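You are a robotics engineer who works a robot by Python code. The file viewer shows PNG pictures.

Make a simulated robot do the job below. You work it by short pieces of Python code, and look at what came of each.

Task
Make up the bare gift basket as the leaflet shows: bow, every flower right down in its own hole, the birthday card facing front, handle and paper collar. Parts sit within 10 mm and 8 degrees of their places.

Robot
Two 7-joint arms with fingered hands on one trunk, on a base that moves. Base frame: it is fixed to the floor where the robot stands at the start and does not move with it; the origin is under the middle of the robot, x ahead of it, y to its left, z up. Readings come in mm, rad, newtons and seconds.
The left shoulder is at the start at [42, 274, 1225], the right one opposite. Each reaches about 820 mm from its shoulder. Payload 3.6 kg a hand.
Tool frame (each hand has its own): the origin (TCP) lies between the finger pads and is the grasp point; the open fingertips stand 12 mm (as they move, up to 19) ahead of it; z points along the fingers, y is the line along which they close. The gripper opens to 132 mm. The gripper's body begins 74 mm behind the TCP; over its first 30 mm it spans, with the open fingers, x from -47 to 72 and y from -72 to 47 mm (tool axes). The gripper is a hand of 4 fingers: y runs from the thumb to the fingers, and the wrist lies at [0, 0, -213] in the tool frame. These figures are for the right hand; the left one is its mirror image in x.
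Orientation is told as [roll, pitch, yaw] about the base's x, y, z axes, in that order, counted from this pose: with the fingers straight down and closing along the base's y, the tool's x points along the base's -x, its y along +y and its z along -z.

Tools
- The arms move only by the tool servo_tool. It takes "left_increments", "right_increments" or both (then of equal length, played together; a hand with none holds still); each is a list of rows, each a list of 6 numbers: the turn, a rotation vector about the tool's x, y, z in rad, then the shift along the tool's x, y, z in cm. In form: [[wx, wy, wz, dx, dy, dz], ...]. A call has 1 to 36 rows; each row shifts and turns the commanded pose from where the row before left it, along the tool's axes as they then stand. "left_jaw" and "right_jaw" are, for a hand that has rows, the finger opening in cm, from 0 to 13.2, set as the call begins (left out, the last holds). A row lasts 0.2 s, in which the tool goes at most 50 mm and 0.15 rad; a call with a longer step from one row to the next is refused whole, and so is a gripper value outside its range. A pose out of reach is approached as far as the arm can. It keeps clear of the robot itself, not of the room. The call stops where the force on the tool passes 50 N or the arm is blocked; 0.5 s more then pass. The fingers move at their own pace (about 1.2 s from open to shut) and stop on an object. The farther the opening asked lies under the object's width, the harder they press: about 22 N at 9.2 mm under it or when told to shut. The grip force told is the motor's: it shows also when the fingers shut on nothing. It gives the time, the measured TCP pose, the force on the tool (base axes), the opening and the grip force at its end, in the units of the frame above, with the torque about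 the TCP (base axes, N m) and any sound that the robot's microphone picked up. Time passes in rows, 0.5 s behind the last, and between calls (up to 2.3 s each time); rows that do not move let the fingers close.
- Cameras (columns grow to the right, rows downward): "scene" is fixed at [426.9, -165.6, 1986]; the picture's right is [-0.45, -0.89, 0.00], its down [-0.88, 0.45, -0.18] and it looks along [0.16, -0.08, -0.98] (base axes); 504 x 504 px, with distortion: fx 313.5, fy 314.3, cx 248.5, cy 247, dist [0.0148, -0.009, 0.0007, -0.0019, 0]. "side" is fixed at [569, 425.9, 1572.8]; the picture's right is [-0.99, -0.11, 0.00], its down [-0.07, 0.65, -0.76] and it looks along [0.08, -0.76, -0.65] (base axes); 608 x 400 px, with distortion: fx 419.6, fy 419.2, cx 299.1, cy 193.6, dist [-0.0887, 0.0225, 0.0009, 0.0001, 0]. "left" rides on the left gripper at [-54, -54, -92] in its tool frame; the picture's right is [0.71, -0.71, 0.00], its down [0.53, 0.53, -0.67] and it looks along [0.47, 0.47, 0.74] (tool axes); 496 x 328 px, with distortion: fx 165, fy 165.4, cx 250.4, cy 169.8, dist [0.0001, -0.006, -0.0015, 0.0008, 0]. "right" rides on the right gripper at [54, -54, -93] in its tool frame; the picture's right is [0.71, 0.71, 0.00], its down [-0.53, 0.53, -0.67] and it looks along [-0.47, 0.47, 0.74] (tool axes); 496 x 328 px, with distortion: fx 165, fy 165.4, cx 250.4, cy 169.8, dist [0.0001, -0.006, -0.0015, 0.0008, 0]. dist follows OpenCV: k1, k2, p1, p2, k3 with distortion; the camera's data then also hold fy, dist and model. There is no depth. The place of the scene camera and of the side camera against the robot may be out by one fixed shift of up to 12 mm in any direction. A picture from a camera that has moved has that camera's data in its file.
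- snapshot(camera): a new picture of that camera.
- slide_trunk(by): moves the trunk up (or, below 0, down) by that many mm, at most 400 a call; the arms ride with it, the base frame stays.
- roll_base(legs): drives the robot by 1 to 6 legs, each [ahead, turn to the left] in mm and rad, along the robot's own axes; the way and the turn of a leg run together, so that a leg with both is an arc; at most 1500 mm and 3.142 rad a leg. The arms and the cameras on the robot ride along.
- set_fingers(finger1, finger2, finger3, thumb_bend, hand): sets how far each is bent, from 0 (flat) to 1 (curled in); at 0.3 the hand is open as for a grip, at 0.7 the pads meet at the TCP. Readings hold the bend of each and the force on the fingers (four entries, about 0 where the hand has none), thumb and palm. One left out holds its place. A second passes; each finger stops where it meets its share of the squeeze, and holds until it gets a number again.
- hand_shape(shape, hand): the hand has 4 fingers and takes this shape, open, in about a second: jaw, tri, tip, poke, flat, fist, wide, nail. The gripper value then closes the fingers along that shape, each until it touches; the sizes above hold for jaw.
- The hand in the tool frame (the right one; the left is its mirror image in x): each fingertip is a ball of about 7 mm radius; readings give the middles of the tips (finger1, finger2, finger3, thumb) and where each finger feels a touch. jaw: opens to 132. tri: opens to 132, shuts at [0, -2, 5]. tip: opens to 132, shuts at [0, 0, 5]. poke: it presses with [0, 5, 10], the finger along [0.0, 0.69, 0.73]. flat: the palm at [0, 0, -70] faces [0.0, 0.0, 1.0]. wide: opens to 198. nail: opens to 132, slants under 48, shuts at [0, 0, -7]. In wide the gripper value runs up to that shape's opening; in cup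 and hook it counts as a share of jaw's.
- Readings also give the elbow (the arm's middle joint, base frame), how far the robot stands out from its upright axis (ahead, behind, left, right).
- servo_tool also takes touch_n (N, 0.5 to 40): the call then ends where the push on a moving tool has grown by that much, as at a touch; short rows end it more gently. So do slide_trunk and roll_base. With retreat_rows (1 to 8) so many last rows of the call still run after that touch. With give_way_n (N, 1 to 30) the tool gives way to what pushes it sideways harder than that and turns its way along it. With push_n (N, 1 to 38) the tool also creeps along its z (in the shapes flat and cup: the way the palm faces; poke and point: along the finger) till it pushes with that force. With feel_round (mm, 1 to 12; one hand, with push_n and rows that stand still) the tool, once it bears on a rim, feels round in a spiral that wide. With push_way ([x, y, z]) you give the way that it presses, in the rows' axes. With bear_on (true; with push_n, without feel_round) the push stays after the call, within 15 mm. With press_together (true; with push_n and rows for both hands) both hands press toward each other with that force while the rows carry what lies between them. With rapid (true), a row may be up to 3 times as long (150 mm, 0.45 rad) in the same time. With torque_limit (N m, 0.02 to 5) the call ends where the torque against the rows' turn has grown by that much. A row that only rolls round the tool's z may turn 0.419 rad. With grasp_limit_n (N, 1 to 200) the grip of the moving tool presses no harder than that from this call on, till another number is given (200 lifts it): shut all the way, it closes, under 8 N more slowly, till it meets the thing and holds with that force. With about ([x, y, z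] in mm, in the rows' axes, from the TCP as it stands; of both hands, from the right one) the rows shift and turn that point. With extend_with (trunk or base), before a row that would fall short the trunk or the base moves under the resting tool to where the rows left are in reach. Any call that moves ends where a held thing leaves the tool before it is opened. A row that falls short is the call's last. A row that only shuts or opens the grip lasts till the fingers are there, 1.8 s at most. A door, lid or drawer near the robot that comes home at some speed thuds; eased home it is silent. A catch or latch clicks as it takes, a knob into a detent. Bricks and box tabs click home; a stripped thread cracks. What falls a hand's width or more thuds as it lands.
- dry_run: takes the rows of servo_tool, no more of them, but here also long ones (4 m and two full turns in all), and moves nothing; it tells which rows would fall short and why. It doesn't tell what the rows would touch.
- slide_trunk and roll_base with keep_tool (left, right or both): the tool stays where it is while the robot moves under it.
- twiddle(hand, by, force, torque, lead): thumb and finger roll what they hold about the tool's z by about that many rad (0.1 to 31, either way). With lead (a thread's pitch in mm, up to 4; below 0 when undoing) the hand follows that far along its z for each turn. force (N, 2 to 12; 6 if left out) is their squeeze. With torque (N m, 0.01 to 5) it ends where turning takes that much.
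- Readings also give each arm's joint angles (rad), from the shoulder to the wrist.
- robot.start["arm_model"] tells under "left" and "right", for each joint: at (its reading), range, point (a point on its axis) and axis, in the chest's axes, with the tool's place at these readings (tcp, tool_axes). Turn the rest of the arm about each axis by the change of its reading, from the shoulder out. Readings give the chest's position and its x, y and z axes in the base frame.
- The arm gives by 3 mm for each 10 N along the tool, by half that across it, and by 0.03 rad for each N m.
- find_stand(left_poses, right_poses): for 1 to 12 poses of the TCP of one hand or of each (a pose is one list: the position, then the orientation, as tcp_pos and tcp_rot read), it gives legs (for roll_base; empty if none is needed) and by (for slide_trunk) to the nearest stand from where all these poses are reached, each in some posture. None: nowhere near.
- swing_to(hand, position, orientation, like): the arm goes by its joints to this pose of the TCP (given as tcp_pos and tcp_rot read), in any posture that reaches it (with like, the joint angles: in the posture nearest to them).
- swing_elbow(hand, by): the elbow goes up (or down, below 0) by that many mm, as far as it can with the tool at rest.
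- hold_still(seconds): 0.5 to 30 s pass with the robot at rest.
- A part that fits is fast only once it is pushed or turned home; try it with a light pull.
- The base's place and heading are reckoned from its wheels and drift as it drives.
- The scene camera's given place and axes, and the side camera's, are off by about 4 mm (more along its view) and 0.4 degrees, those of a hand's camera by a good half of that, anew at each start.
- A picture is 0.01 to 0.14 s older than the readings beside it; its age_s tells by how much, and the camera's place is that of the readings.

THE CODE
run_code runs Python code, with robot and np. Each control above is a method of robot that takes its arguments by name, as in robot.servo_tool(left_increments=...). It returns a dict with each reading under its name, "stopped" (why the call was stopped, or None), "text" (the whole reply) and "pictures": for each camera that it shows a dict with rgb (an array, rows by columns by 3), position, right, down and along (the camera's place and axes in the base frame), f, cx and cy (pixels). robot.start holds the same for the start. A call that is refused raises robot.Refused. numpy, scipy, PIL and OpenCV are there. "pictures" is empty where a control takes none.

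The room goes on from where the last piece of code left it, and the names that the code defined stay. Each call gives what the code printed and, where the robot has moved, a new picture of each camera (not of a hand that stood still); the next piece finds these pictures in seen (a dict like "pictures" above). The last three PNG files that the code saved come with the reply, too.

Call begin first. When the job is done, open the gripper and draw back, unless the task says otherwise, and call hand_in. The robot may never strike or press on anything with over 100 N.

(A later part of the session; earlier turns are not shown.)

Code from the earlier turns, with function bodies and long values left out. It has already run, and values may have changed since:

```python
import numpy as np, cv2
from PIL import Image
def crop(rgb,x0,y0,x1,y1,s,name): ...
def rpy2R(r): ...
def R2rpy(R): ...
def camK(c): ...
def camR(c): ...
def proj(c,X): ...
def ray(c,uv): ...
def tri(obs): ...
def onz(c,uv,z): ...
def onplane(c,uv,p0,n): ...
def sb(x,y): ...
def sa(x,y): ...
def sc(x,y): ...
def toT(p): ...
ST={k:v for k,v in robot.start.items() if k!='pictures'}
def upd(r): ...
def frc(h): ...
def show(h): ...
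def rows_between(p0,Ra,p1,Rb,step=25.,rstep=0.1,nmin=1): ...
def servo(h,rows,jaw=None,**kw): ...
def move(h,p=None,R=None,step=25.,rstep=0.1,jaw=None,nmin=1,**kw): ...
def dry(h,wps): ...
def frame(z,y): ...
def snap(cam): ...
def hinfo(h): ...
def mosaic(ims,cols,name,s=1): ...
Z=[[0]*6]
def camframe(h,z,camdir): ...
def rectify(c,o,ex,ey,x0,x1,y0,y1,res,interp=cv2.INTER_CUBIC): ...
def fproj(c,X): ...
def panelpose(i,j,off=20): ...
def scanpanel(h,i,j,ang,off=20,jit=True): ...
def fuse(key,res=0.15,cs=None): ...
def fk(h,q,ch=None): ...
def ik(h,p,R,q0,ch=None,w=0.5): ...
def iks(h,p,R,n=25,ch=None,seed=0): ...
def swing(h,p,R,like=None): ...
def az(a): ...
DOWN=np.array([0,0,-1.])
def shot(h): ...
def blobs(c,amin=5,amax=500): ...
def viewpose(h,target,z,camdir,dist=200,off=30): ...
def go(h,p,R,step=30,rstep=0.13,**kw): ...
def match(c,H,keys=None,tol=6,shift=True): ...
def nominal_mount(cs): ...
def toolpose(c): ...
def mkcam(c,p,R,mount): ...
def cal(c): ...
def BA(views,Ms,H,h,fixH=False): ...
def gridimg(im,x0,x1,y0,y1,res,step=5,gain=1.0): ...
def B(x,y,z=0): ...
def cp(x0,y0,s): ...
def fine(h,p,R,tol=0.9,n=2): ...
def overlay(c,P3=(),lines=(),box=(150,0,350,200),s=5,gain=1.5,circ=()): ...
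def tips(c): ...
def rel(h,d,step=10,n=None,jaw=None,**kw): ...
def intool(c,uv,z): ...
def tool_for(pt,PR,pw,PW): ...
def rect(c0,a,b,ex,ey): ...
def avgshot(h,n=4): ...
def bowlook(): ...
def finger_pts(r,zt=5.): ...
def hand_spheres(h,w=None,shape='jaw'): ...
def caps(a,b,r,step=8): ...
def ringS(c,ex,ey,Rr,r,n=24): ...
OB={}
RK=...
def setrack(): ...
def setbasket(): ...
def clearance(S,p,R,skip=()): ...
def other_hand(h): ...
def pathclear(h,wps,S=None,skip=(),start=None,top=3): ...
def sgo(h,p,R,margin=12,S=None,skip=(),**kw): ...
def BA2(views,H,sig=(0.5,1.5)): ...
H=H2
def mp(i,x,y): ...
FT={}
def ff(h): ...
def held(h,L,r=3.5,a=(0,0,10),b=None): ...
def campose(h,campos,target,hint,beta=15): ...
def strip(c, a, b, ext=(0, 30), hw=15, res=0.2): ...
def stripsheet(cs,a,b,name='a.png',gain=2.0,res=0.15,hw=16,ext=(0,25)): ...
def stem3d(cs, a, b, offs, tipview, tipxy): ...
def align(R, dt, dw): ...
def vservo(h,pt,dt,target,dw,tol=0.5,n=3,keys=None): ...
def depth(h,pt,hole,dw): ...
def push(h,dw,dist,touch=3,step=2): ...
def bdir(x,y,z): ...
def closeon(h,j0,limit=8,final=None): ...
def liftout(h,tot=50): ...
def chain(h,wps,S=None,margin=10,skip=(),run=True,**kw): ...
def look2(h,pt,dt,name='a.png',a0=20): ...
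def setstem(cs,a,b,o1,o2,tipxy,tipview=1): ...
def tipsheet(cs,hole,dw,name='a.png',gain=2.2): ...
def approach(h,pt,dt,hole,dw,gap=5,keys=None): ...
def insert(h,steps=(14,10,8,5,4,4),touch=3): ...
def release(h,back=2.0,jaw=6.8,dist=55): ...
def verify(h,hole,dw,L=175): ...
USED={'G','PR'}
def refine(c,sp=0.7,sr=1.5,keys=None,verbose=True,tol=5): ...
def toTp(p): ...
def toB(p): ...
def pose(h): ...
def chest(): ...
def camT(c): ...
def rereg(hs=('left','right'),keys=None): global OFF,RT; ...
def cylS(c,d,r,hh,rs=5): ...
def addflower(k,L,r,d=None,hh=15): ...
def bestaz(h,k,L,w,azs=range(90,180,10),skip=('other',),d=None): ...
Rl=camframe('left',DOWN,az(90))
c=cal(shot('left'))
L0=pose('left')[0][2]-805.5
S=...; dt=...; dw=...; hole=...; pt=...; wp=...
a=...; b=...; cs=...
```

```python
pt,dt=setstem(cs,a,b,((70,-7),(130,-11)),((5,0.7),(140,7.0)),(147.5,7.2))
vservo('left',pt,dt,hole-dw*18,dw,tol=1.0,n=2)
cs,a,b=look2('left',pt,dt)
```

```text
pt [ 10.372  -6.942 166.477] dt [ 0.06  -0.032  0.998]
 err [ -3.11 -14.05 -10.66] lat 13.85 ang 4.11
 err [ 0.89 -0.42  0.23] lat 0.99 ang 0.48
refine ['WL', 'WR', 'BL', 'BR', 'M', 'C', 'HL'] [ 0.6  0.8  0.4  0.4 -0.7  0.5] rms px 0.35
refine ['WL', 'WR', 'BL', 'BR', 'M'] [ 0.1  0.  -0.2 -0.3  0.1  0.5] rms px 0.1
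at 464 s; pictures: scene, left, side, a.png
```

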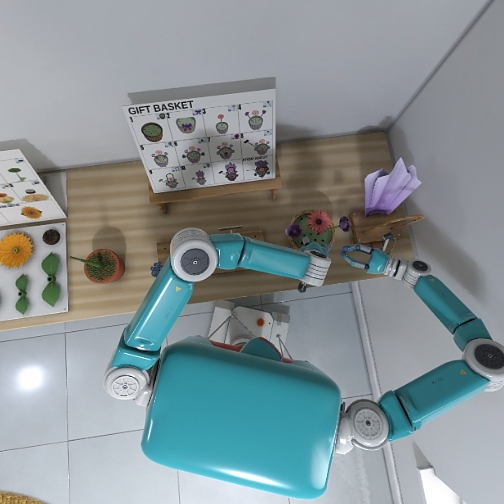

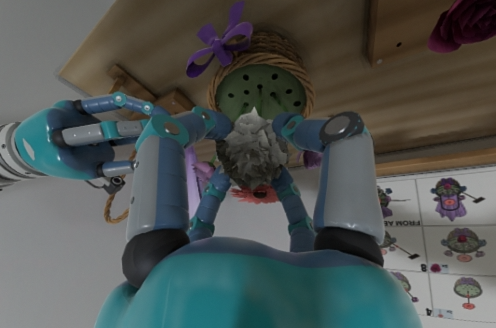

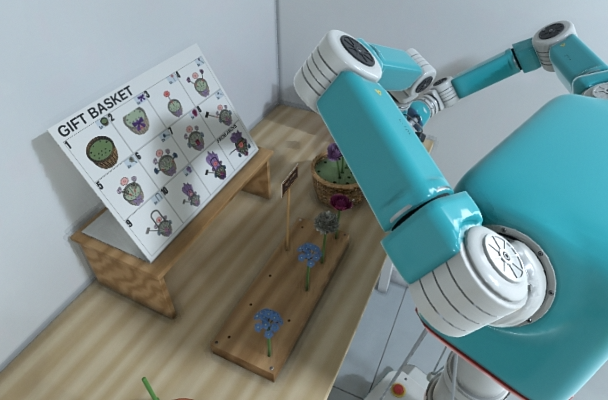

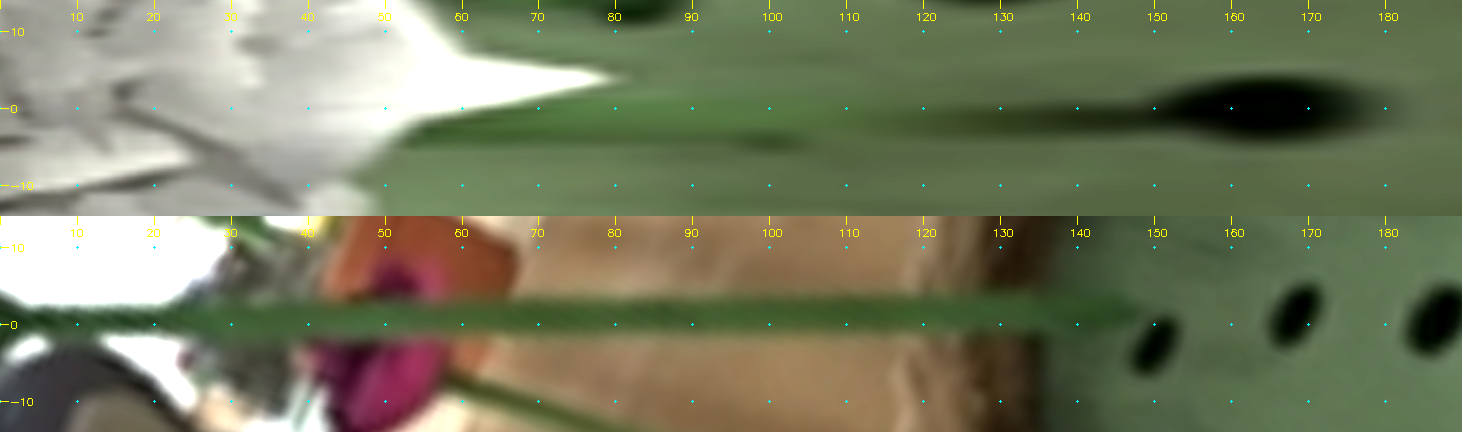

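```python
pt,dt=setstem(cs,a,b,((70,-1.0),(140,-1.5)),((5,0.4),(140,1.4)),(149.5,1.4))
cs=approach('left',pt,dt,hole,dw)
```

```text
pt [ 12.066  -7.365 166.272] dt [ 0.069 -0.033  0.997]
 err [  4.15  -3.9  -11.99] lat 1.45 ang 0.13
 err [-0.38  0.21  0.  ] lat 0.39 ang 0.16
refine ['WL', 'WR', 'BL', 'BR', 'M', 'C', 'HL'] [ 0.1  0.6  0.   0.2 -0.3  0.4] rms px 0.45
refine ['WL', 'WR', 'BL', 'BR', 'M'] [ 0.1 -0.  -0.   0.1  0.1  0.3] rms px 0.82
at 465 s; pictures: scene, left, side, a.png
```

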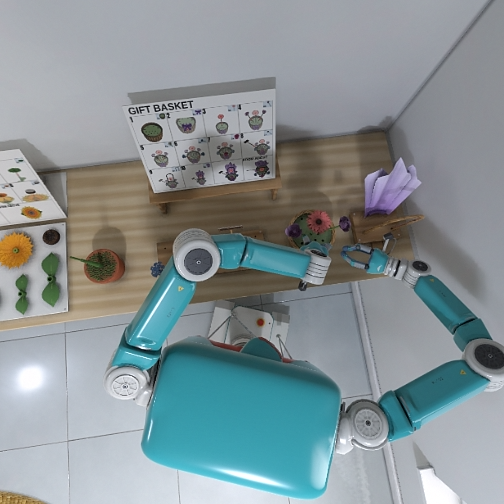

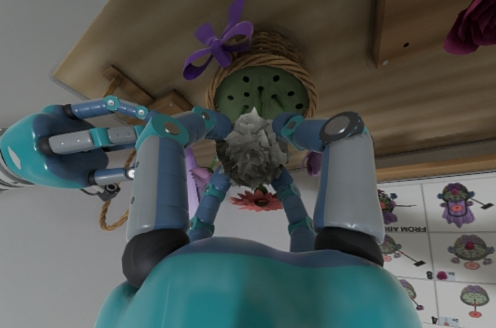

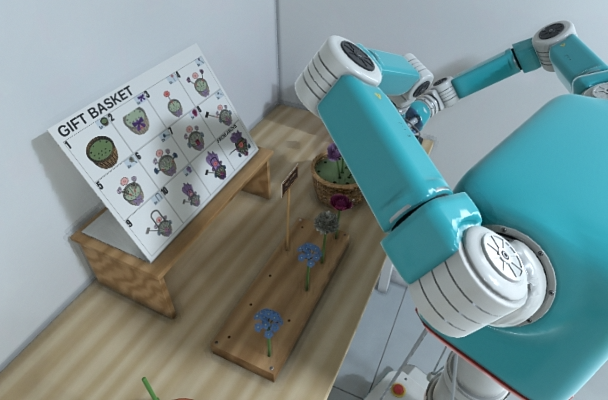

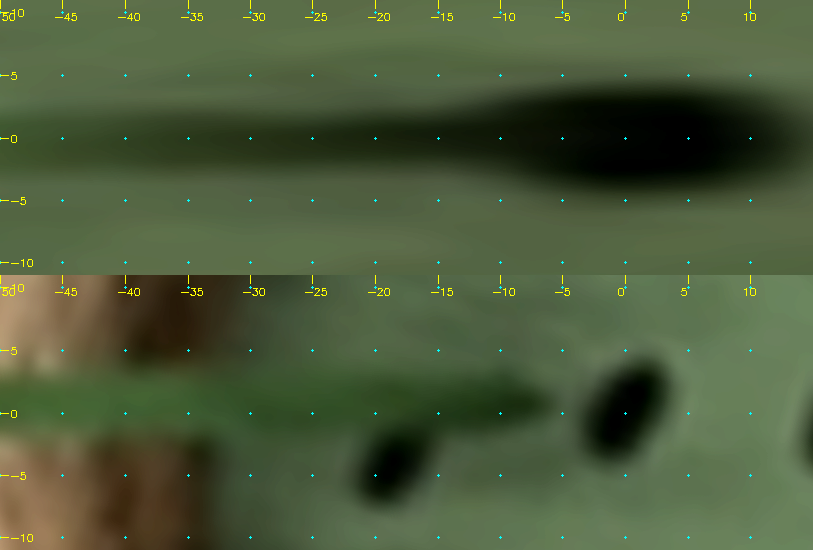

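```python
insert('left',steps=(14,10,8,5,4,3,2,2))
```

```text
depth,lat [9.4 2.1] Fax 0.2 F [-0.4 -0.3  0.1] ff [6.8, 6.4, 4.8, 5.0] w 45.7  []
depth,lat [19.6  0.9] Fax 0.1 F [-0.8  0.1 -0.2] ff [6.6, 6.5, 4.5, 5.1] w 45.7  []
depth,lat [27.   2.2] Fax -0.7 F [ 0.7 -0.4 -0.4] ff [6.5, 6.0, 4.4, 4.9] w 45.4  []
depth,lat [33.3  1.1] Fax -0.0 F [ 0.4 -0.3  0.2] ff [6.5, 6.4, 4.2, 5.0] w 45.4  []
depth,lat [36.9  3.1] Fax 0.1 F [-0.2 -0.5  0.1] ff [6.7, 6.5, 4.4, 5.0] w 45.1  []
depth,lat [40.6  2.3] Fax 0.1 F [-0.4 -0.6  0.1] ff [6.5, 6.0, 4.5, 4.8] w 45.0  []
depth,lat [40.8  1.9] Fax 2.7 F [-2.2  1.1  1.8] ff [7.0, 6.0, 3.7, 4.5] w 45.1  []
depth,lat [41.3  1.9] Fax 4.9 F [-2.1  0.5  4.4] ff [7.2, 5.6, 3.5, 4.4] w 45.1  []
mean F [-2.06  0.62  4.14] axial 4.64 T [-0.02  0.15 -0.03] [[-22.7, -0.5, 4.1], [1.0, 23.2, 3.2], [24.3, 0.4, 0.3], [-1.7, -23.7, 0.9]]
at 477 s; pictures: scene, left, side
```

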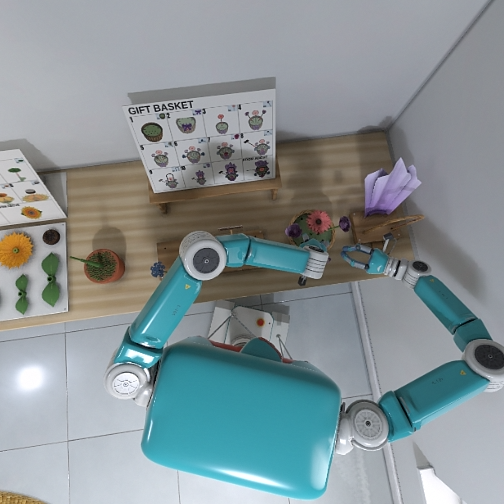

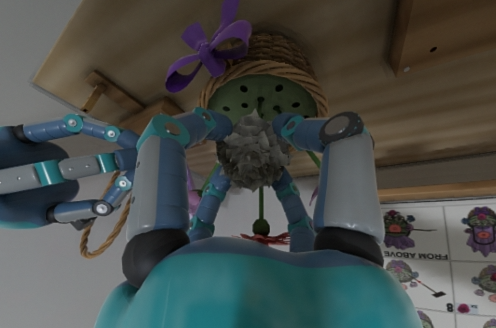

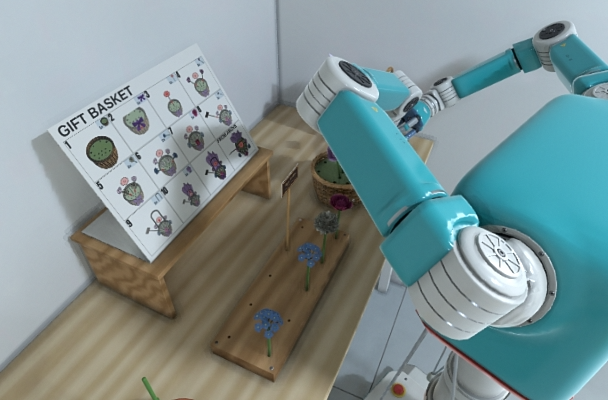

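```python
release('left',jaw=6.2,dist=60);USED.add('WL')
cs=verify('left',hole,dw,L=160)
```

```text
open 62.3 [0.1, 0.1, 0.0, 0.0]
[0.1, 0.0, 0.0, 0.0]
left p [ 582.3 -255.1 1047.2] z [ 0.306 -0.246 -0.92 ] y [ 0.231 -0.918  0.322] F [ 0.6 -0.8  0. ] w 62.3 g 0.1 elb [ 580.   66. 1334.] q [ 2.03  0.2  -1.65  1.45  1.61 -1.1   0.78] stop None
refine ['BL', 'M', 'C'] [ 0.5  0.9 -0.1  0.5 -0.3  0.2] rms px 0.04
refine ['WR', 'BL', 'BR', 'M'] [ 0.1  0.1 -0.   0.   0.  -0.4] rms px 0.09
at 482 s; pictures: scene, left, side, a.png
```

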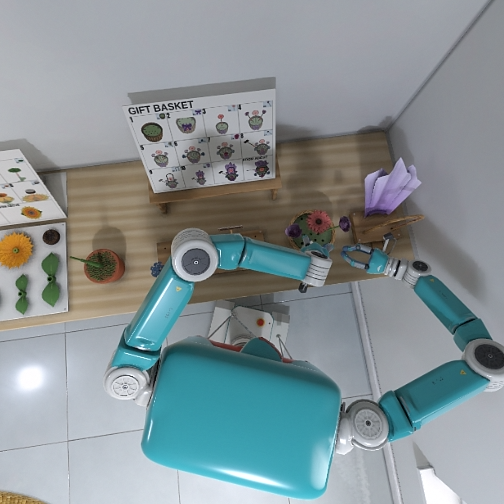

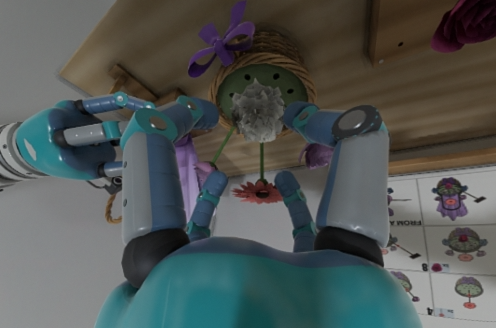

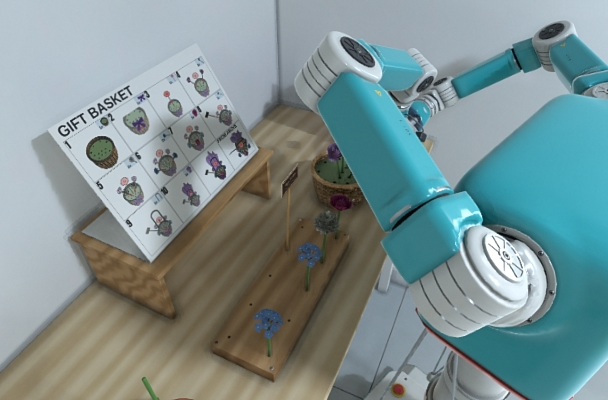

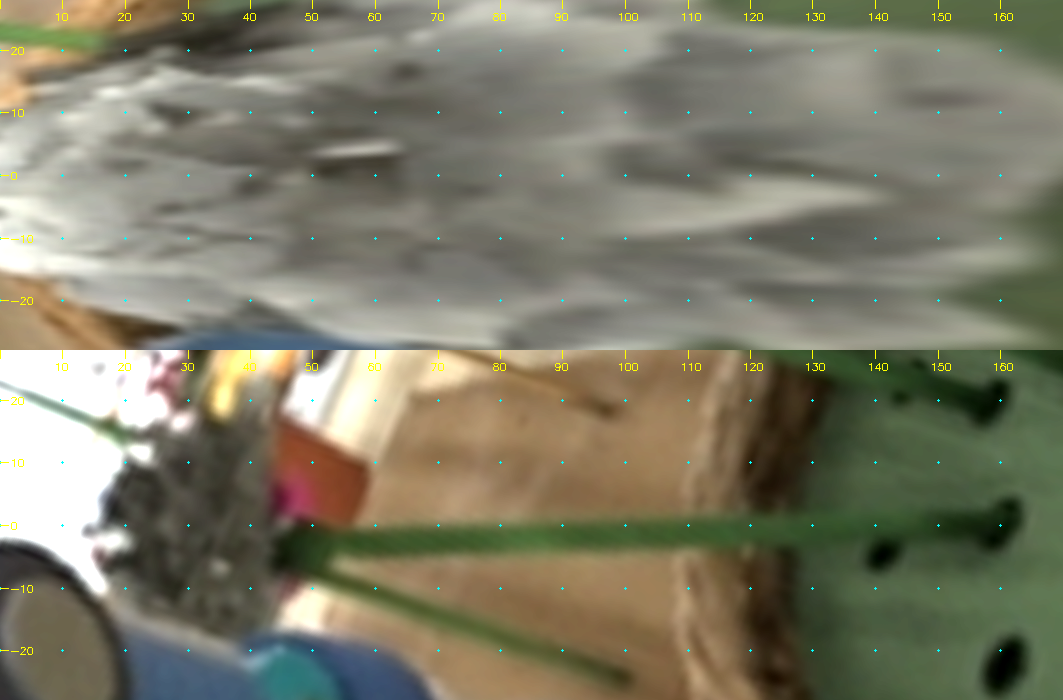

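```python
addflower('WL',124,24,bdir(-25,-49,112),hh=16)
p,R=pose('left')
chain('left',[(p-dw*60,R),([560,-20,1180],camframe('left',[0.2,-0.2,-1],az(110))),([620,200,1180],camframe('left',[0.1,-0.1,-1],az(70)))]);show('left')
p,R=pose('right')
Rr=camframe('right',DOWN,az(0))
chain('right',[(p+[-40,-30,60],R),([530,-380,1130],camframe('right',[0.2,0.3,-1],az(0)))]);show('right')
r=upd(robot.roll_base(legs=[[0,0.24]],keep_tool='both'));print(r['stopped'],ST['robot x, y, heading'],ST['stands out'])
servo('right',Z*2,7.6)
chain('right',[([570,-330,1120],camframe('right',[0.2,0.0,-1],az(-60)))]);show('right')
rereg(('right',))
bestaz('right','WR',165,62,range(-180,-90,10))
```

```text
[('f_G', 40), ('f_WL', 43), ('f_PL', 49)] every row is in reach
left p [ 620.6  200.9 1181.2] z [ 0.1   -0.098 -0.99 ] y [-0.904 -0.424 -0.05 ] F [ 0.7 -0.2  0.5] w 62.3 g 0.0 elb [ 523.  496. 1341.] q [ 1.85  1.74 -1.27  2.31  2.09 -1.58 -1.32] stop None
[('handle', 42), ('f_PR', 51), ('wall', 61)] every row is in reach
right p [ 529.6 -380.3 1129.5] z [ 0.187  0.283 -0.941] y [-0.694 -0.639 -0.331] F [ 1.3 -0.1 -0.5] w 5.3 g 0.0 elb [ 215. -505. 1403.] q [ 2.25  1.33 -2.17  1.89 -0.78  1.01 -0.54] stop None
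None [203.9, -63.1, -0.476] [455.0, 256.0, 580.0, 634.0]
[('f_G', 81), ('f_WL', 101), ('f_PR', 105)] every row is in reach
right p [ 570.3 -329.1 1119.2] z [ 0.194  0.004 -0.981] y [-0.944  0.271 -0.186] F [ 0.7 -0.1  0. ] w 75.6 g 0.1 elb [ 314. -504. 1412.] q [ 2.37  1.39 -2.18  2.16 -1.2   1.1   1.12] stop None
[['WR', 'BL', 'BR', 'M', 'KL', 'KR']]
shift mm,mrad [-0.3 -0.1 -1.2] rest [-0.  -0.   0.8  0.  -0.4 -0. ] cost 2.8
-180 [('f_G', 3), ('f_PR', 4), ('f_WL', 16)]
-170 [('f_PR', 3), ('f_G', 9), ('f_WL', 18)]
-160 [('f_PR', 6), ('f_WL', 12), ('f_G', 18)]
-150 [('f_WL', 6), ('f_PR', 11), ('f_G', 24)]
-140 [('f_WL', 2), ('f_G', 14), ('f_PR', 17)]
-130 [('f_WL', 1), ('f_G', 6), ('f_PR', 23)]
-120 [('f_G', 1), ('f_WL', 3), ('f_PR', 17)]
-110 [('f_G', 0), ('f_WL', 7), ('f_PR', 11)]
-100 [('f_G', 0), ('f_PR', 6), ('f_WL', 13)]
at 499 s; pictures: scene, right, left, side
```

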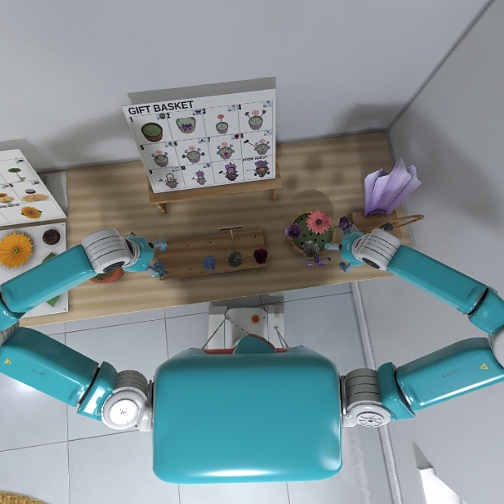

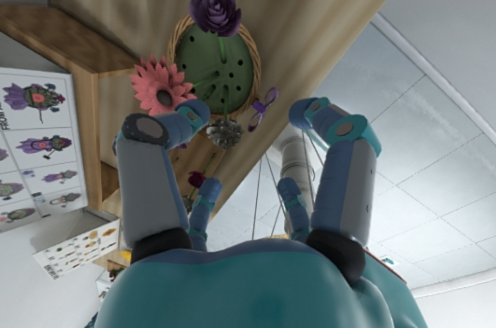

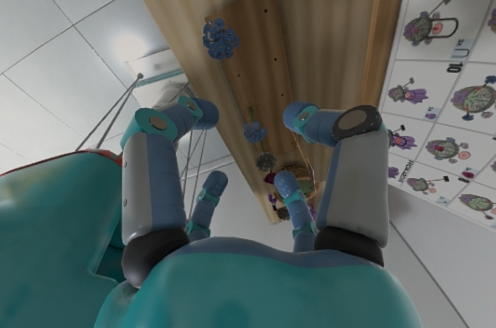

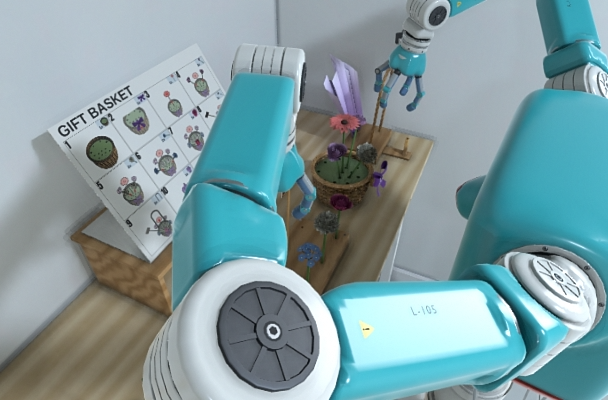

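```python
X=RK['wR'];Rr=camframe('right',DOWN,az(-90))
if chain('right',[([590,-150,1130],Rr),([X[0],X[1],1100],Rr),([X[0],X[1],1025],Rr)]):
    show('right')
    c=cal(shot('right'));Image.fromarray(overlay(c,P3=[X],lines=[[X,FT['wR']]],circ=tips(c)+[(X,25)],box=(150,40,350,220),s=4)).save('a.png')
    print(pathclear('right',[([X[0],X[1],971],Rr)],top=4),dry('right',[([X[0],X[1],971],Rr)])['text'].split('\n')[0][:200])
```

```text
[('r_card', 30), ('r_wR', 37), ('r_bR', 57)] every row is in reach
right p [ 611.4  -11.4 1025.1] z [-0.003  0.003 -1.   ] y [-0.704  0.71   0.004] F [ 0.3 -0.6 -0.9] w 75.6 g 0.2 elb [ 484. -230. 1387.] q [ 2.21  0.29 -1.99  1.54 -0.8   0.96  1.91] stop None
[('r_wR', 11), ('r_card', 30), ('r_bR', 30), ('r_m', 32)] every row is in reach
at 505 s; pictures: scene, right, side, a.png
```

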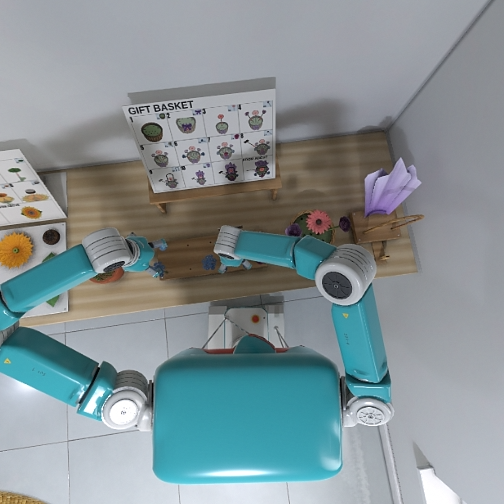

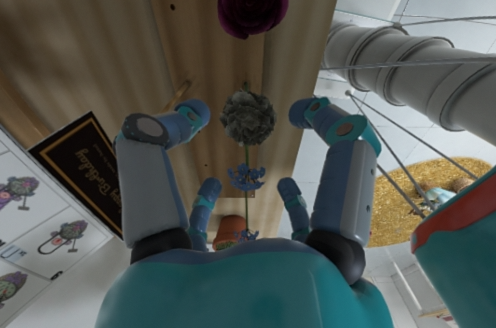

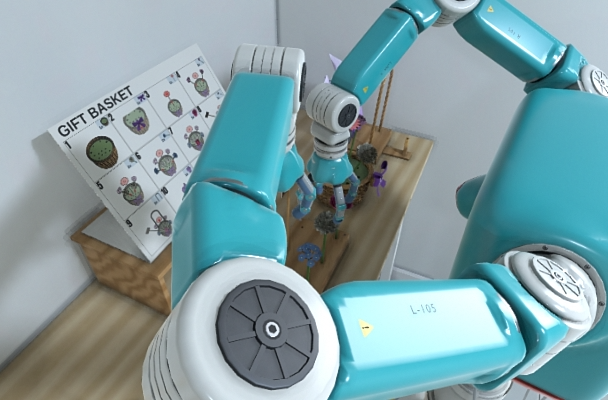

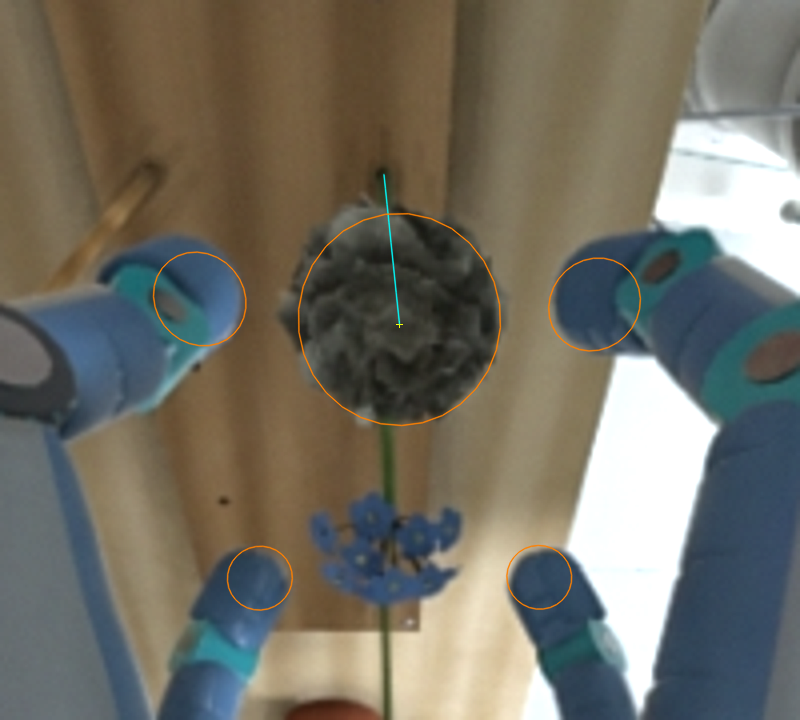

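```python
rel('right',np.array([612,-15,1005])-c['p'],step=5,touch_n=2)
rel('right',[0,0,-31],step=4,touch_n=2);show('right');print(ff('right'))
closeon('right',5.2,limit=10);hinfo('right')
L0=pose('right')[0][2]-804.5;print(L0)
if min(ff('right'))>2 and liftout('right'):
    OB.pop('r_wR');RK.pop('wR')
    pt=np.array([0,0,L0]);dt=np.array([0,0,1.]);S=held('right',L0)
    hole=H['WR'];dw=-bdir(23.2,-45.4,113);Rt=camframe('right',dw,az(-65))
    ph=hole-dw*22-Rt@pt;print(ph)
    wp=[([600,-20,1070],Rr),([545,-60,1110],Rr),([520,-250,1130],camframe('right',[0.1,0.05,-1],az(-80))),([530,-350,1130],Rt),(ph-dw*45,Rt),(ph,Rt)]
    chain('right',wp+[(hole+dw*41-Rt@pt,Rt)],hand_spheres('right'),run=False);chain('right',wp,S,run=False)
```

```text
right p [613.3 -15.4 974.8] z [-0.003  0.003 -1.   ] y [-0.704  0.71   0.004] F [ 0.2  0.5 -0.4] w 75.6 g 0.1 elb [ 497. -217. 1360.] q [ 2.14  0.24 -2.04  1.54 -0.85  0.87  1.94] stop None
[0.0, 0.0, 0.0, 0.0]
5.2 52.2 [0.0, 0.0, 0.1, 0.0]  [ 0.9 -0.4 -0.6]
4.6 46.5 [3.1, 3.1, 3.3, 2.9] [[24.5, -1.3, 3.7], [-1.3, 22.8, 4.0], [-23.6, 1.4, 4.9], [1.2, -23.9, 4.7]] [-0.2 -0.1 -0.1]
hold 45.9 [7.7, 8.0, 8.0, 7.9] [[24.4, -1.5, 4.2], [-1.2, 22.8, 4.8], [-22.5, 0.5, 3.7], [0.6, -23.6, 3.9]] [ 0.  -0.7 -0.5]
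jaw w 45.9 bend [0.57, 0.58, 0.58, 0.56] tips [[28.2, -0.4, 4.0], [0.5, 26.8, 4.3], [-28.5, -0.1, 3.9], [-0.7, -28.3, 4.7]] ff [7.7, 8.0, 8.0, 0.0, 7.9, 0.1]
170.5
[612.1 -16.1 987.2] [-0.2 -0.3 -0.4] [7.7, 8.0, 8.1, 7.9] 45.8
[ 612.   -15.8 1000.2] [-0.4  0.4  0.1] [7.8, 8.0, 7.9, 7.8] 45.6
[ 612.7  -14.9 1024.3] [ 0.3 -0.3  0.4] [7.7, 8.1, 8.0, 7.8] 45.6
[ 578.426 -346.018 1053.168]
[('f_PR', 13), ('f_WL', 14), ('f_G', 26)] every row is in reach
[('foam', 17), ('f_WL', 18), ('table', 22)] every row is in reach
at 516 s; pictures: scene, right, side
```

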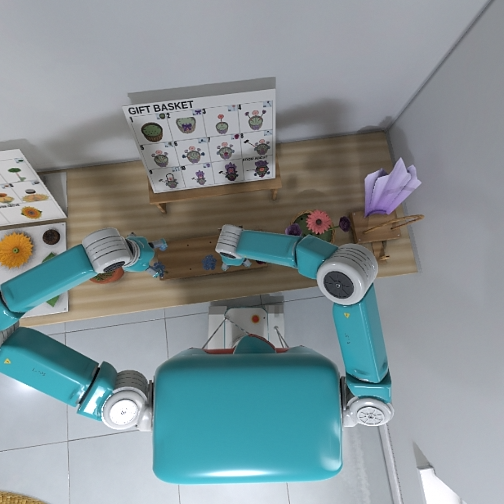

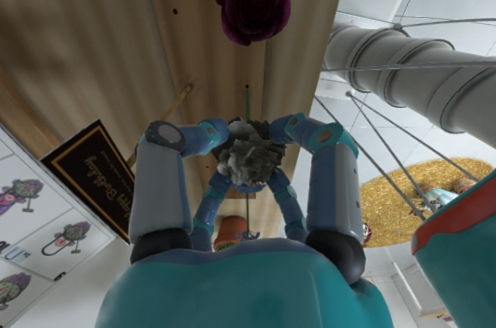

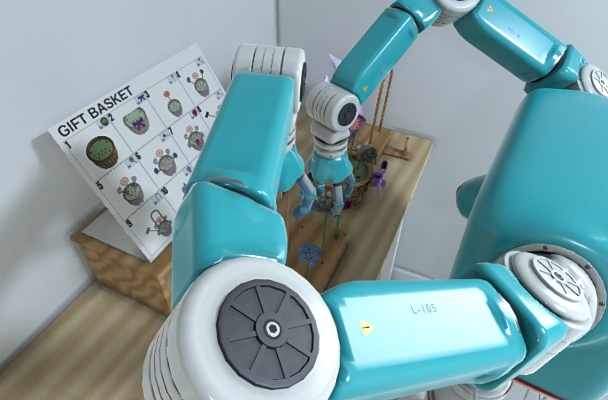

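```python
for a_ in (-155,-152):
    Rt=camframe('right',dw,az(a_));ph=hole-dw*22-Rt@pt
    wp=[([600,-20,1070],Rr),([545,-60,1110],Rr),([530,-250,1130],camframe('right',[0.1,0.05,-1],az(-110))),([535,-350,1130],Rt),(ph-dw*45,Rt),(ph,Rt)]
    chain('right',wp+[(hole+dw*41-Rt@pt,Rt)],hand_spheres('right'),run=False);chain('right',wp,S,run=False)
Rt=camframe('right',dw,az(25));ph=hole-dw*22-Rt@pt
wp=[([600,-20,1070],Rr),([545,-60,1110],Rr),([530,-250,1150],camframe('right',[0.1,0.05,-1],az(-30))),([535,-350,1140],Rt),(ph-dw*45,Rt),(ph,Rt)]
chain('right',wp+[(hole+dw*41-Rt@pt,Rt)],hand_spheres('right'),run=False);chain('right',wp,S,run=False)
```

```text
[('f_PR', 13), ('f_WL', 14), ('f_G', 26)] every row is in reach
[('f_WL', 11), ('foam', 17), ('table', 22)] every row is in reach
[('f_WL', 12), ('f_PR', 14), ('f_G', 28)] every row is in reach
[('f_WL', 11), ('foam', 17), ('table', 22)] every row is in reach
[('f_PR', 13), ('f_WL', 14), ('f_G', 26)] every row is in reach
[('f_WL', 9), ('foam', 17), ('table', 22)] every row is in reach
at 516 s; pictures: scene, side
```

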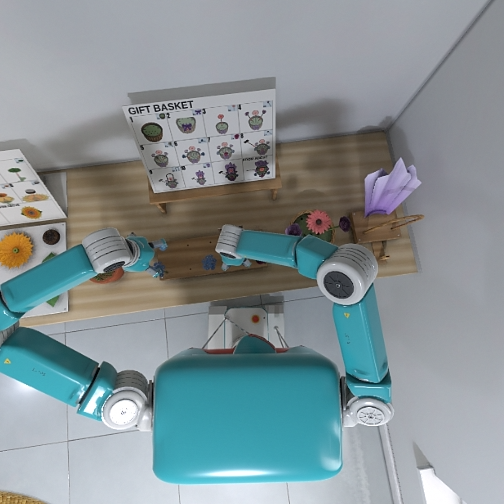

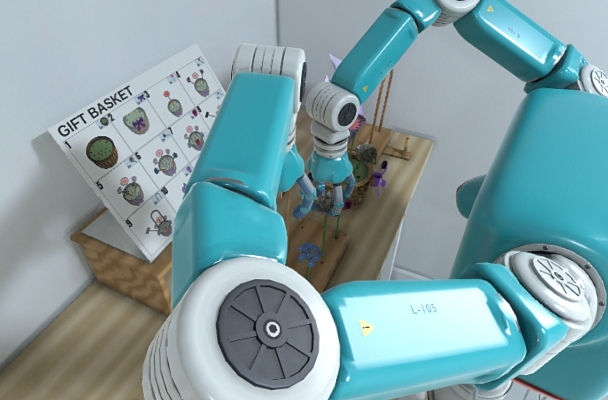

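```python
Rt=camframe('right',dw,az(-154));ph=hole-dw*22-Rt@pt
ok=chain('right',[([600,-20,1070],Rr),([545,-60,1110],Rr),([525,-250,1130],camframe('right',[0.0,0.0,-1],az(-110))),([530,-350,1130],camframe('right',[0.1,0.05,-1],az(-140)))],S)
show('right')
servo('left',Z*2,0.6)
pO,RO=campose('left',[555,-110,1010],hole-dw*50,[1,0,0],12);print(pO,RO[:,2])
ok=ok and chain('left',[([560,80,1150],camframe('left',[0.2,-0.6,-0.8],az(20))),(pO+[-10,60,70],RO),(pO,RO)]);show('left')
if ok and chain('right',[(ph-dw*45,Rt),(ph,Rt)],S):
    show('right');cs,a,b=look2('right',pt,dt)
```

```text
[('table', 22), ('r_card', 37), ('r_m', 42)] every row is in reach
right p [ 530.  -350.2 1130.5] z [ 0.103  0.05  -0.993] y [0.086 0.995 0.059] F [-0.1 -0.1  0.5] w 45.6 g 10.0 elb [ 281. -529. 1389.] q [ 2.39  1.54 -2.16  2.19 -1.11  1.24  2.39] stop None
[ 540.979 -217.406  965.647] [ 0.508 -0.797 -0.328]
[('r_m', 34), ('f_WL', 36), ('bow', 52)] left hand would fall short: row 6, 7, 8 (row 6: joint 4, 6 at its end (1 is at the shoulder); short by 9.0 mm and 0.017 rad; another posture of the arm reaches the last pose; with extend_with the robot looks for a place from which the rows are in rea
left p [ 621.7  202.1 1181.2] z [ 0.098 -0.1   -0.99 ] y [-0.906 -0.42  -0.048] F [-0.1  0.2  0. ] w 5.0 g 0.1 elb [ 486.  483. 1353.] q [ 1.87  1.4  -1.32  2.09  2.03 -1.54 -1.46] stop None
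at 524 s; pictures: scene, right, left, side
```

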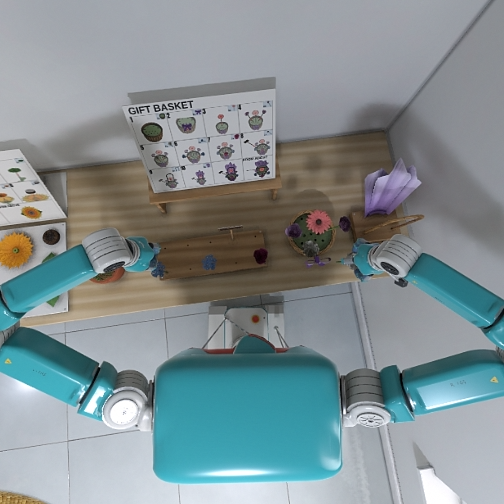

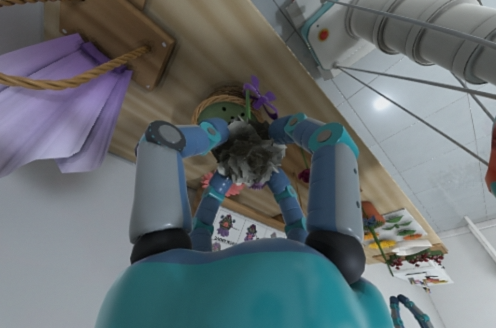

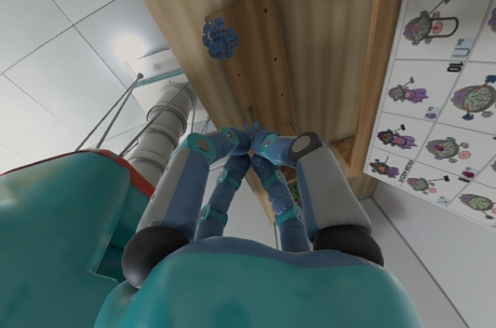

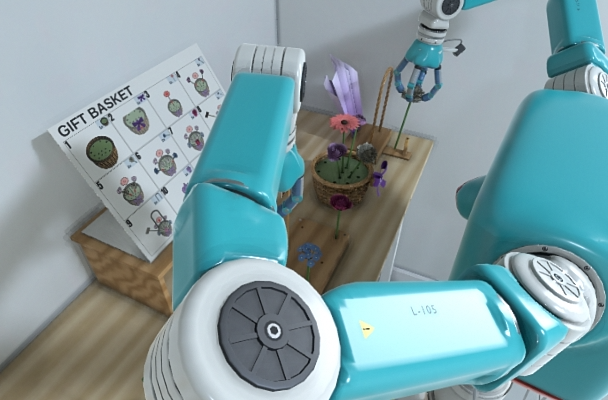

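```python
ok=chain('left',[([590,0,1150],camframe('left',[0.15,-0.3,-1],az(40))),([560,-150,1090],camframe('left',[0.35,-0.65,-0.6],az(15))),(pO+[0,5,50],RO),(pO,RO)]);show('left')
if ok and chain('right',[(ph-dw*45,Rt),(ph,Rt)],S):
    show('right');cs,a,b=look2('right',pt,dt)
```

```text
[('f_WL', 34), ('r_m', 34), ('bow', 52)] every row is in reach
left p [ 541.8 -216.8  964.8] z [ 0.502 -0.8   -0.33 ] y [-0.61  -0.056 -0.79 ] F [ 0.3 -0.1 -0.6] w 5.0 g 0.1 elb [ 581.  184. 1128.] q [ 1.36  0.16 -1.7   1.92 -0.14 -1.17 -0.82] stop None
[('foam', 17), ('f_WL', 25), ('f_PR', 27)] every row is in reach
right p [ 577.3 -347.3 1052.4] z [ 0.372  0.176 -0.912] y [0.272 0.918 0.288] F [0.7 0.4 0.5] w 45.3 g 10.1 elb [ 284. -548. 1355.] q [ 2.12  1.59 -2.18  2.29 -1.53  0.77  2.78] stop None
refine ['WR', 'BL', 'BR', 'M', 'C', 'HR'] [-0.3 -0.1 -0.7  0.   0.8  0.6] rms px 0.11
refine ['BR', 'M'] [-0.1 -0.1  0.2 -0.2 -0.1 -0.2] rms px 0.03
at 534 s; pictures: scene, right, left, side, a.png
```

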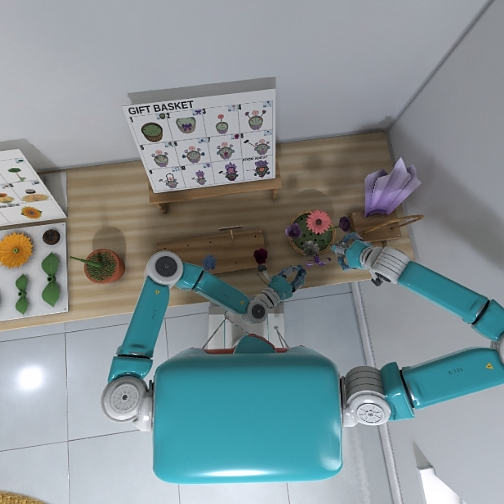

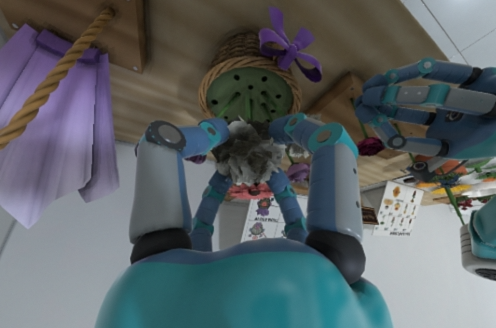

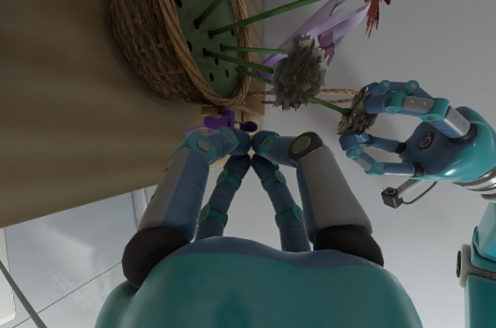

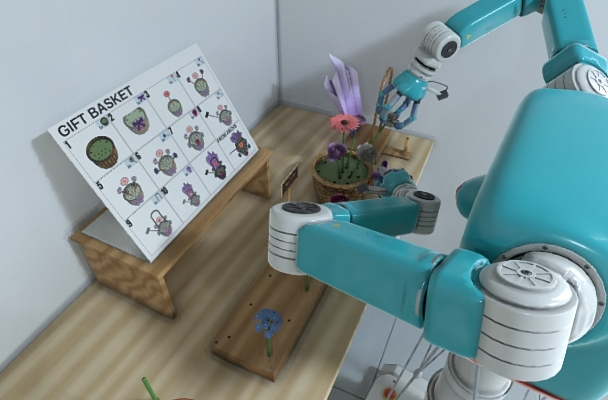

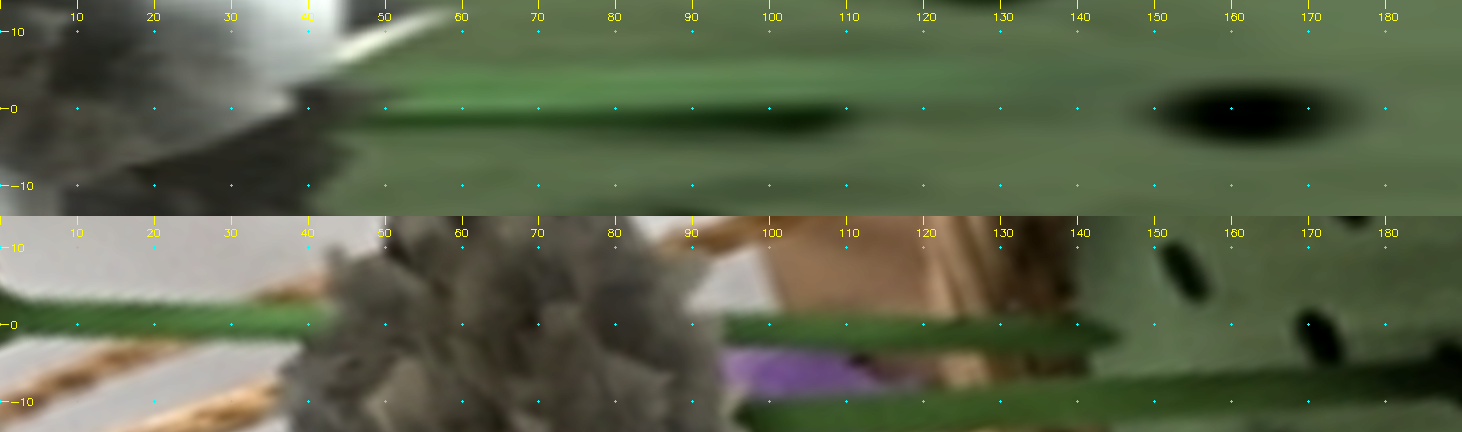

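```python
pt,dt=setstem(cs,a,b,((55,2.2),(125,4.2)),((5,1.0),(135,-1.5)),(145.5,-1.7))
cs=approach('right',pt,dt,hole,dw,gap=6)
```

```text
pt [ -3.762  -3.057 167.849] dt [-0.029 -0.011  1.   ]
 err [  5.8    9.11 -15.57] lat 6.03 ang 1.86
 err [-1.01  0.3  -0.12] lat 1.04 ang 0.22
 err [0.77 0.26 0.16] lat 0.81 ang 0.19
 err [-0.72  0.52 -0.77] lat 1.05 ang 0.22
 err [ 0.67 -0.72  0.41] lat 1.03 ang 0.22
refine ['WR', 'BL', 'BR', 'M', 'C', 'HR'] [-1.2 -0.4 -0.3  0.   0.6  0.5] rms px 0.24
refine ['WR', 'BR', 'M'] [-0.4 -0.6  0.2 -0.4 -0.1 -0.7] rms px 0.93
at 538 s; pictures: scene, right, side, a.png
```

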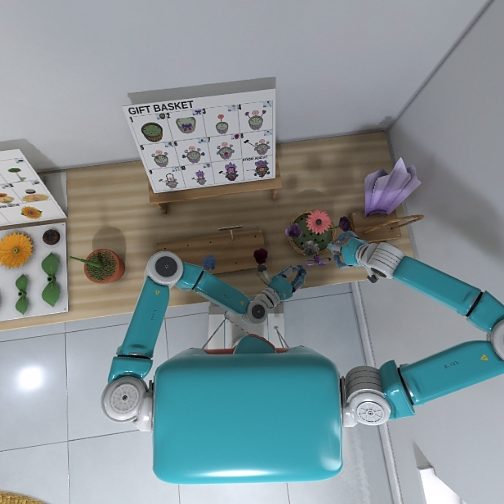

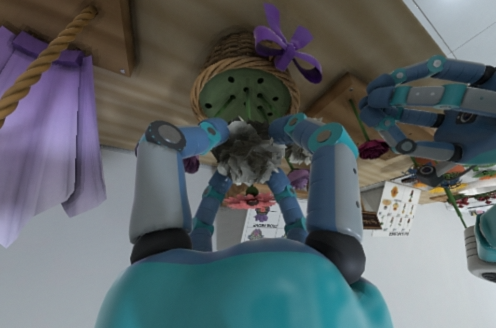

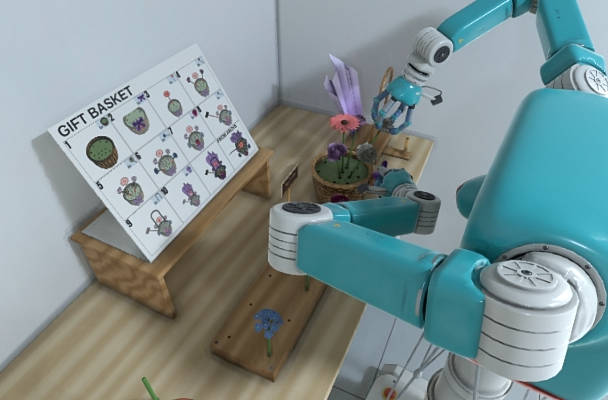

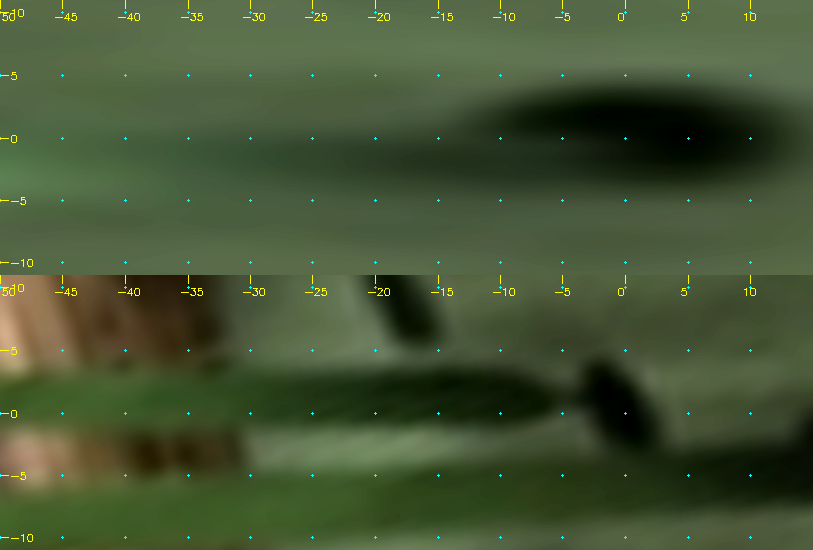

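```python
def nudge(h,cs,o1,o2,along=0):
    global pt
    V=[strip(c,hole-dw*50,hole,res=5)[2] for c in cs]
    d=np.linalg.solve(np.array([V[0],V[1],dw]),[-o1,-o2,along]);print('nudge',d.round(2),'view angle',np.degrees(np.arccos(abs(V[0]@V[1]))).round())
    c=cs[0];tip=c['p']+c['R']@pt;e=tip-hole;el=e-dw*(e@dw)
    pt=pt+c['R'].T@(-(d-dw*along)-el)
    rel(h,d,n=2)
    o='left' if h=='right' else 'right'
    cs=[refine(avgshot(h,3)),refine(avgshot(o,3))];tipsheet(cs,hole,dw);return cs
cs=nudge('right',cs,-1.9,1.1,1)
```

```text
nudge [ 1.73 -1.27 -0.64] view angle 75.0
refine ['WR', 'BL', 'BR', 'M', 'C', 'HR'] [-0.5 -0.5 -0.2  0.1  0.2  0.3] rms px 0.2
refine ['WR', 'BR', 'M'] [-0.5 -0.5  0.1 -0.4  0.3 -0.4] rms px 0.94
at 539 s; pictures: scene, side, a.png
```

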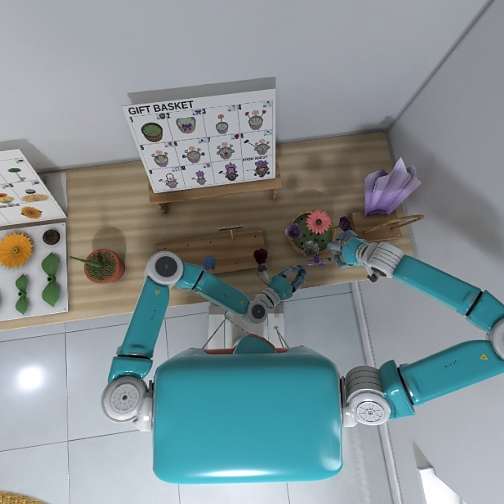

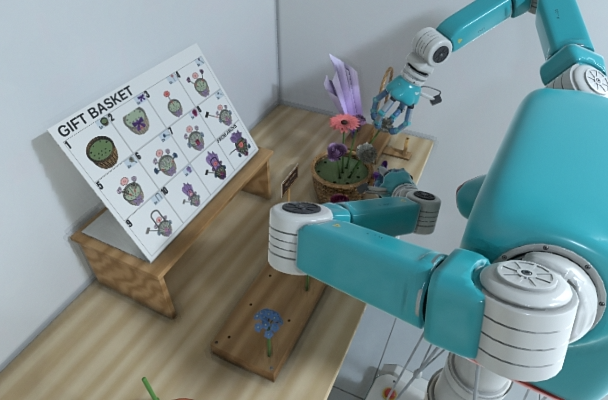

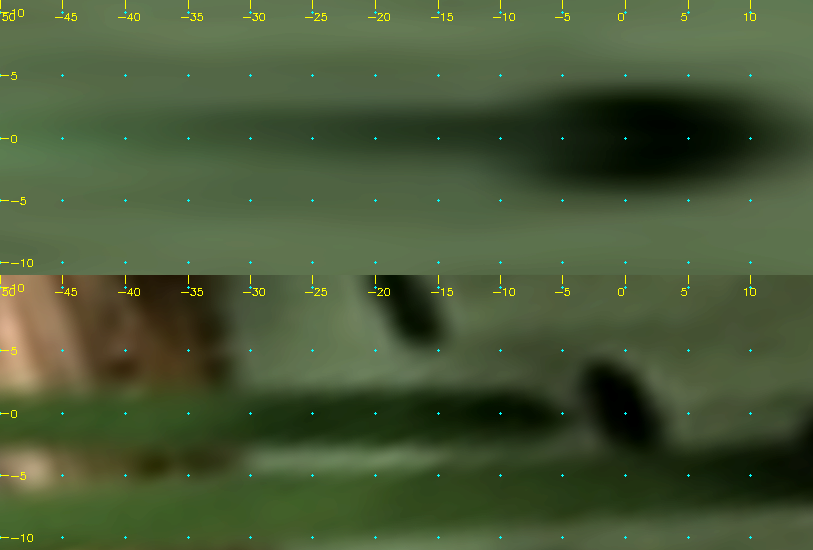

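```python
insert('right',steps=(14,10,8,5,4,3,2,2))
```

```text
depth,lat [10.2  0.9] Fax -0.4 F [-0.3  0.6 -0.5] ff [8.2, 8.3, 8.4, 8.1] w 45.2  []
depth,lat [19.6  1.7] Fax -0.2 F [-0.2  0.3 -0.2] ff [8.5, 8.2, 8.7, 8.0] w 45.2  []
depth,lat [26.7  2.7] Fax 0.5 F [-0.3 -0.2  0.4] ff [8.5, 8.2, 8.6, 8.0] w 45.3  []
depth,lat [32.4  0.6] Fax 0.1 F [ 0.4 -0.5  0.2] ff [8.8, 8.4, 8.9, 8.4] w 45.6  []
depth,lat [36.1  1.2] Fax -0.2 F [ 0.9 -0.7  0. ] ff [8.6, 8.5, 8.7, 8.4] w 45.6  []
depth,lat [38.3  1.4] Fax 1.9 F [-1.4 -1.2  1.3] ff [8.6, 8.5, 8.5, 8.8] w 45.6 stopped in row 3 (right hand): the force on the tool changed by as muc []
mean F [-1.03 -0.45  1.82] axial 2.12 T [0.   0.   0.01] [[23.4, -1.3, 3.8], [-1.1, 23.8, 4.9], [-23.5, 1.4, 4.4], [0.8, -24.5, 3.5]]
at 548 s; pictures: scene, right, side
```

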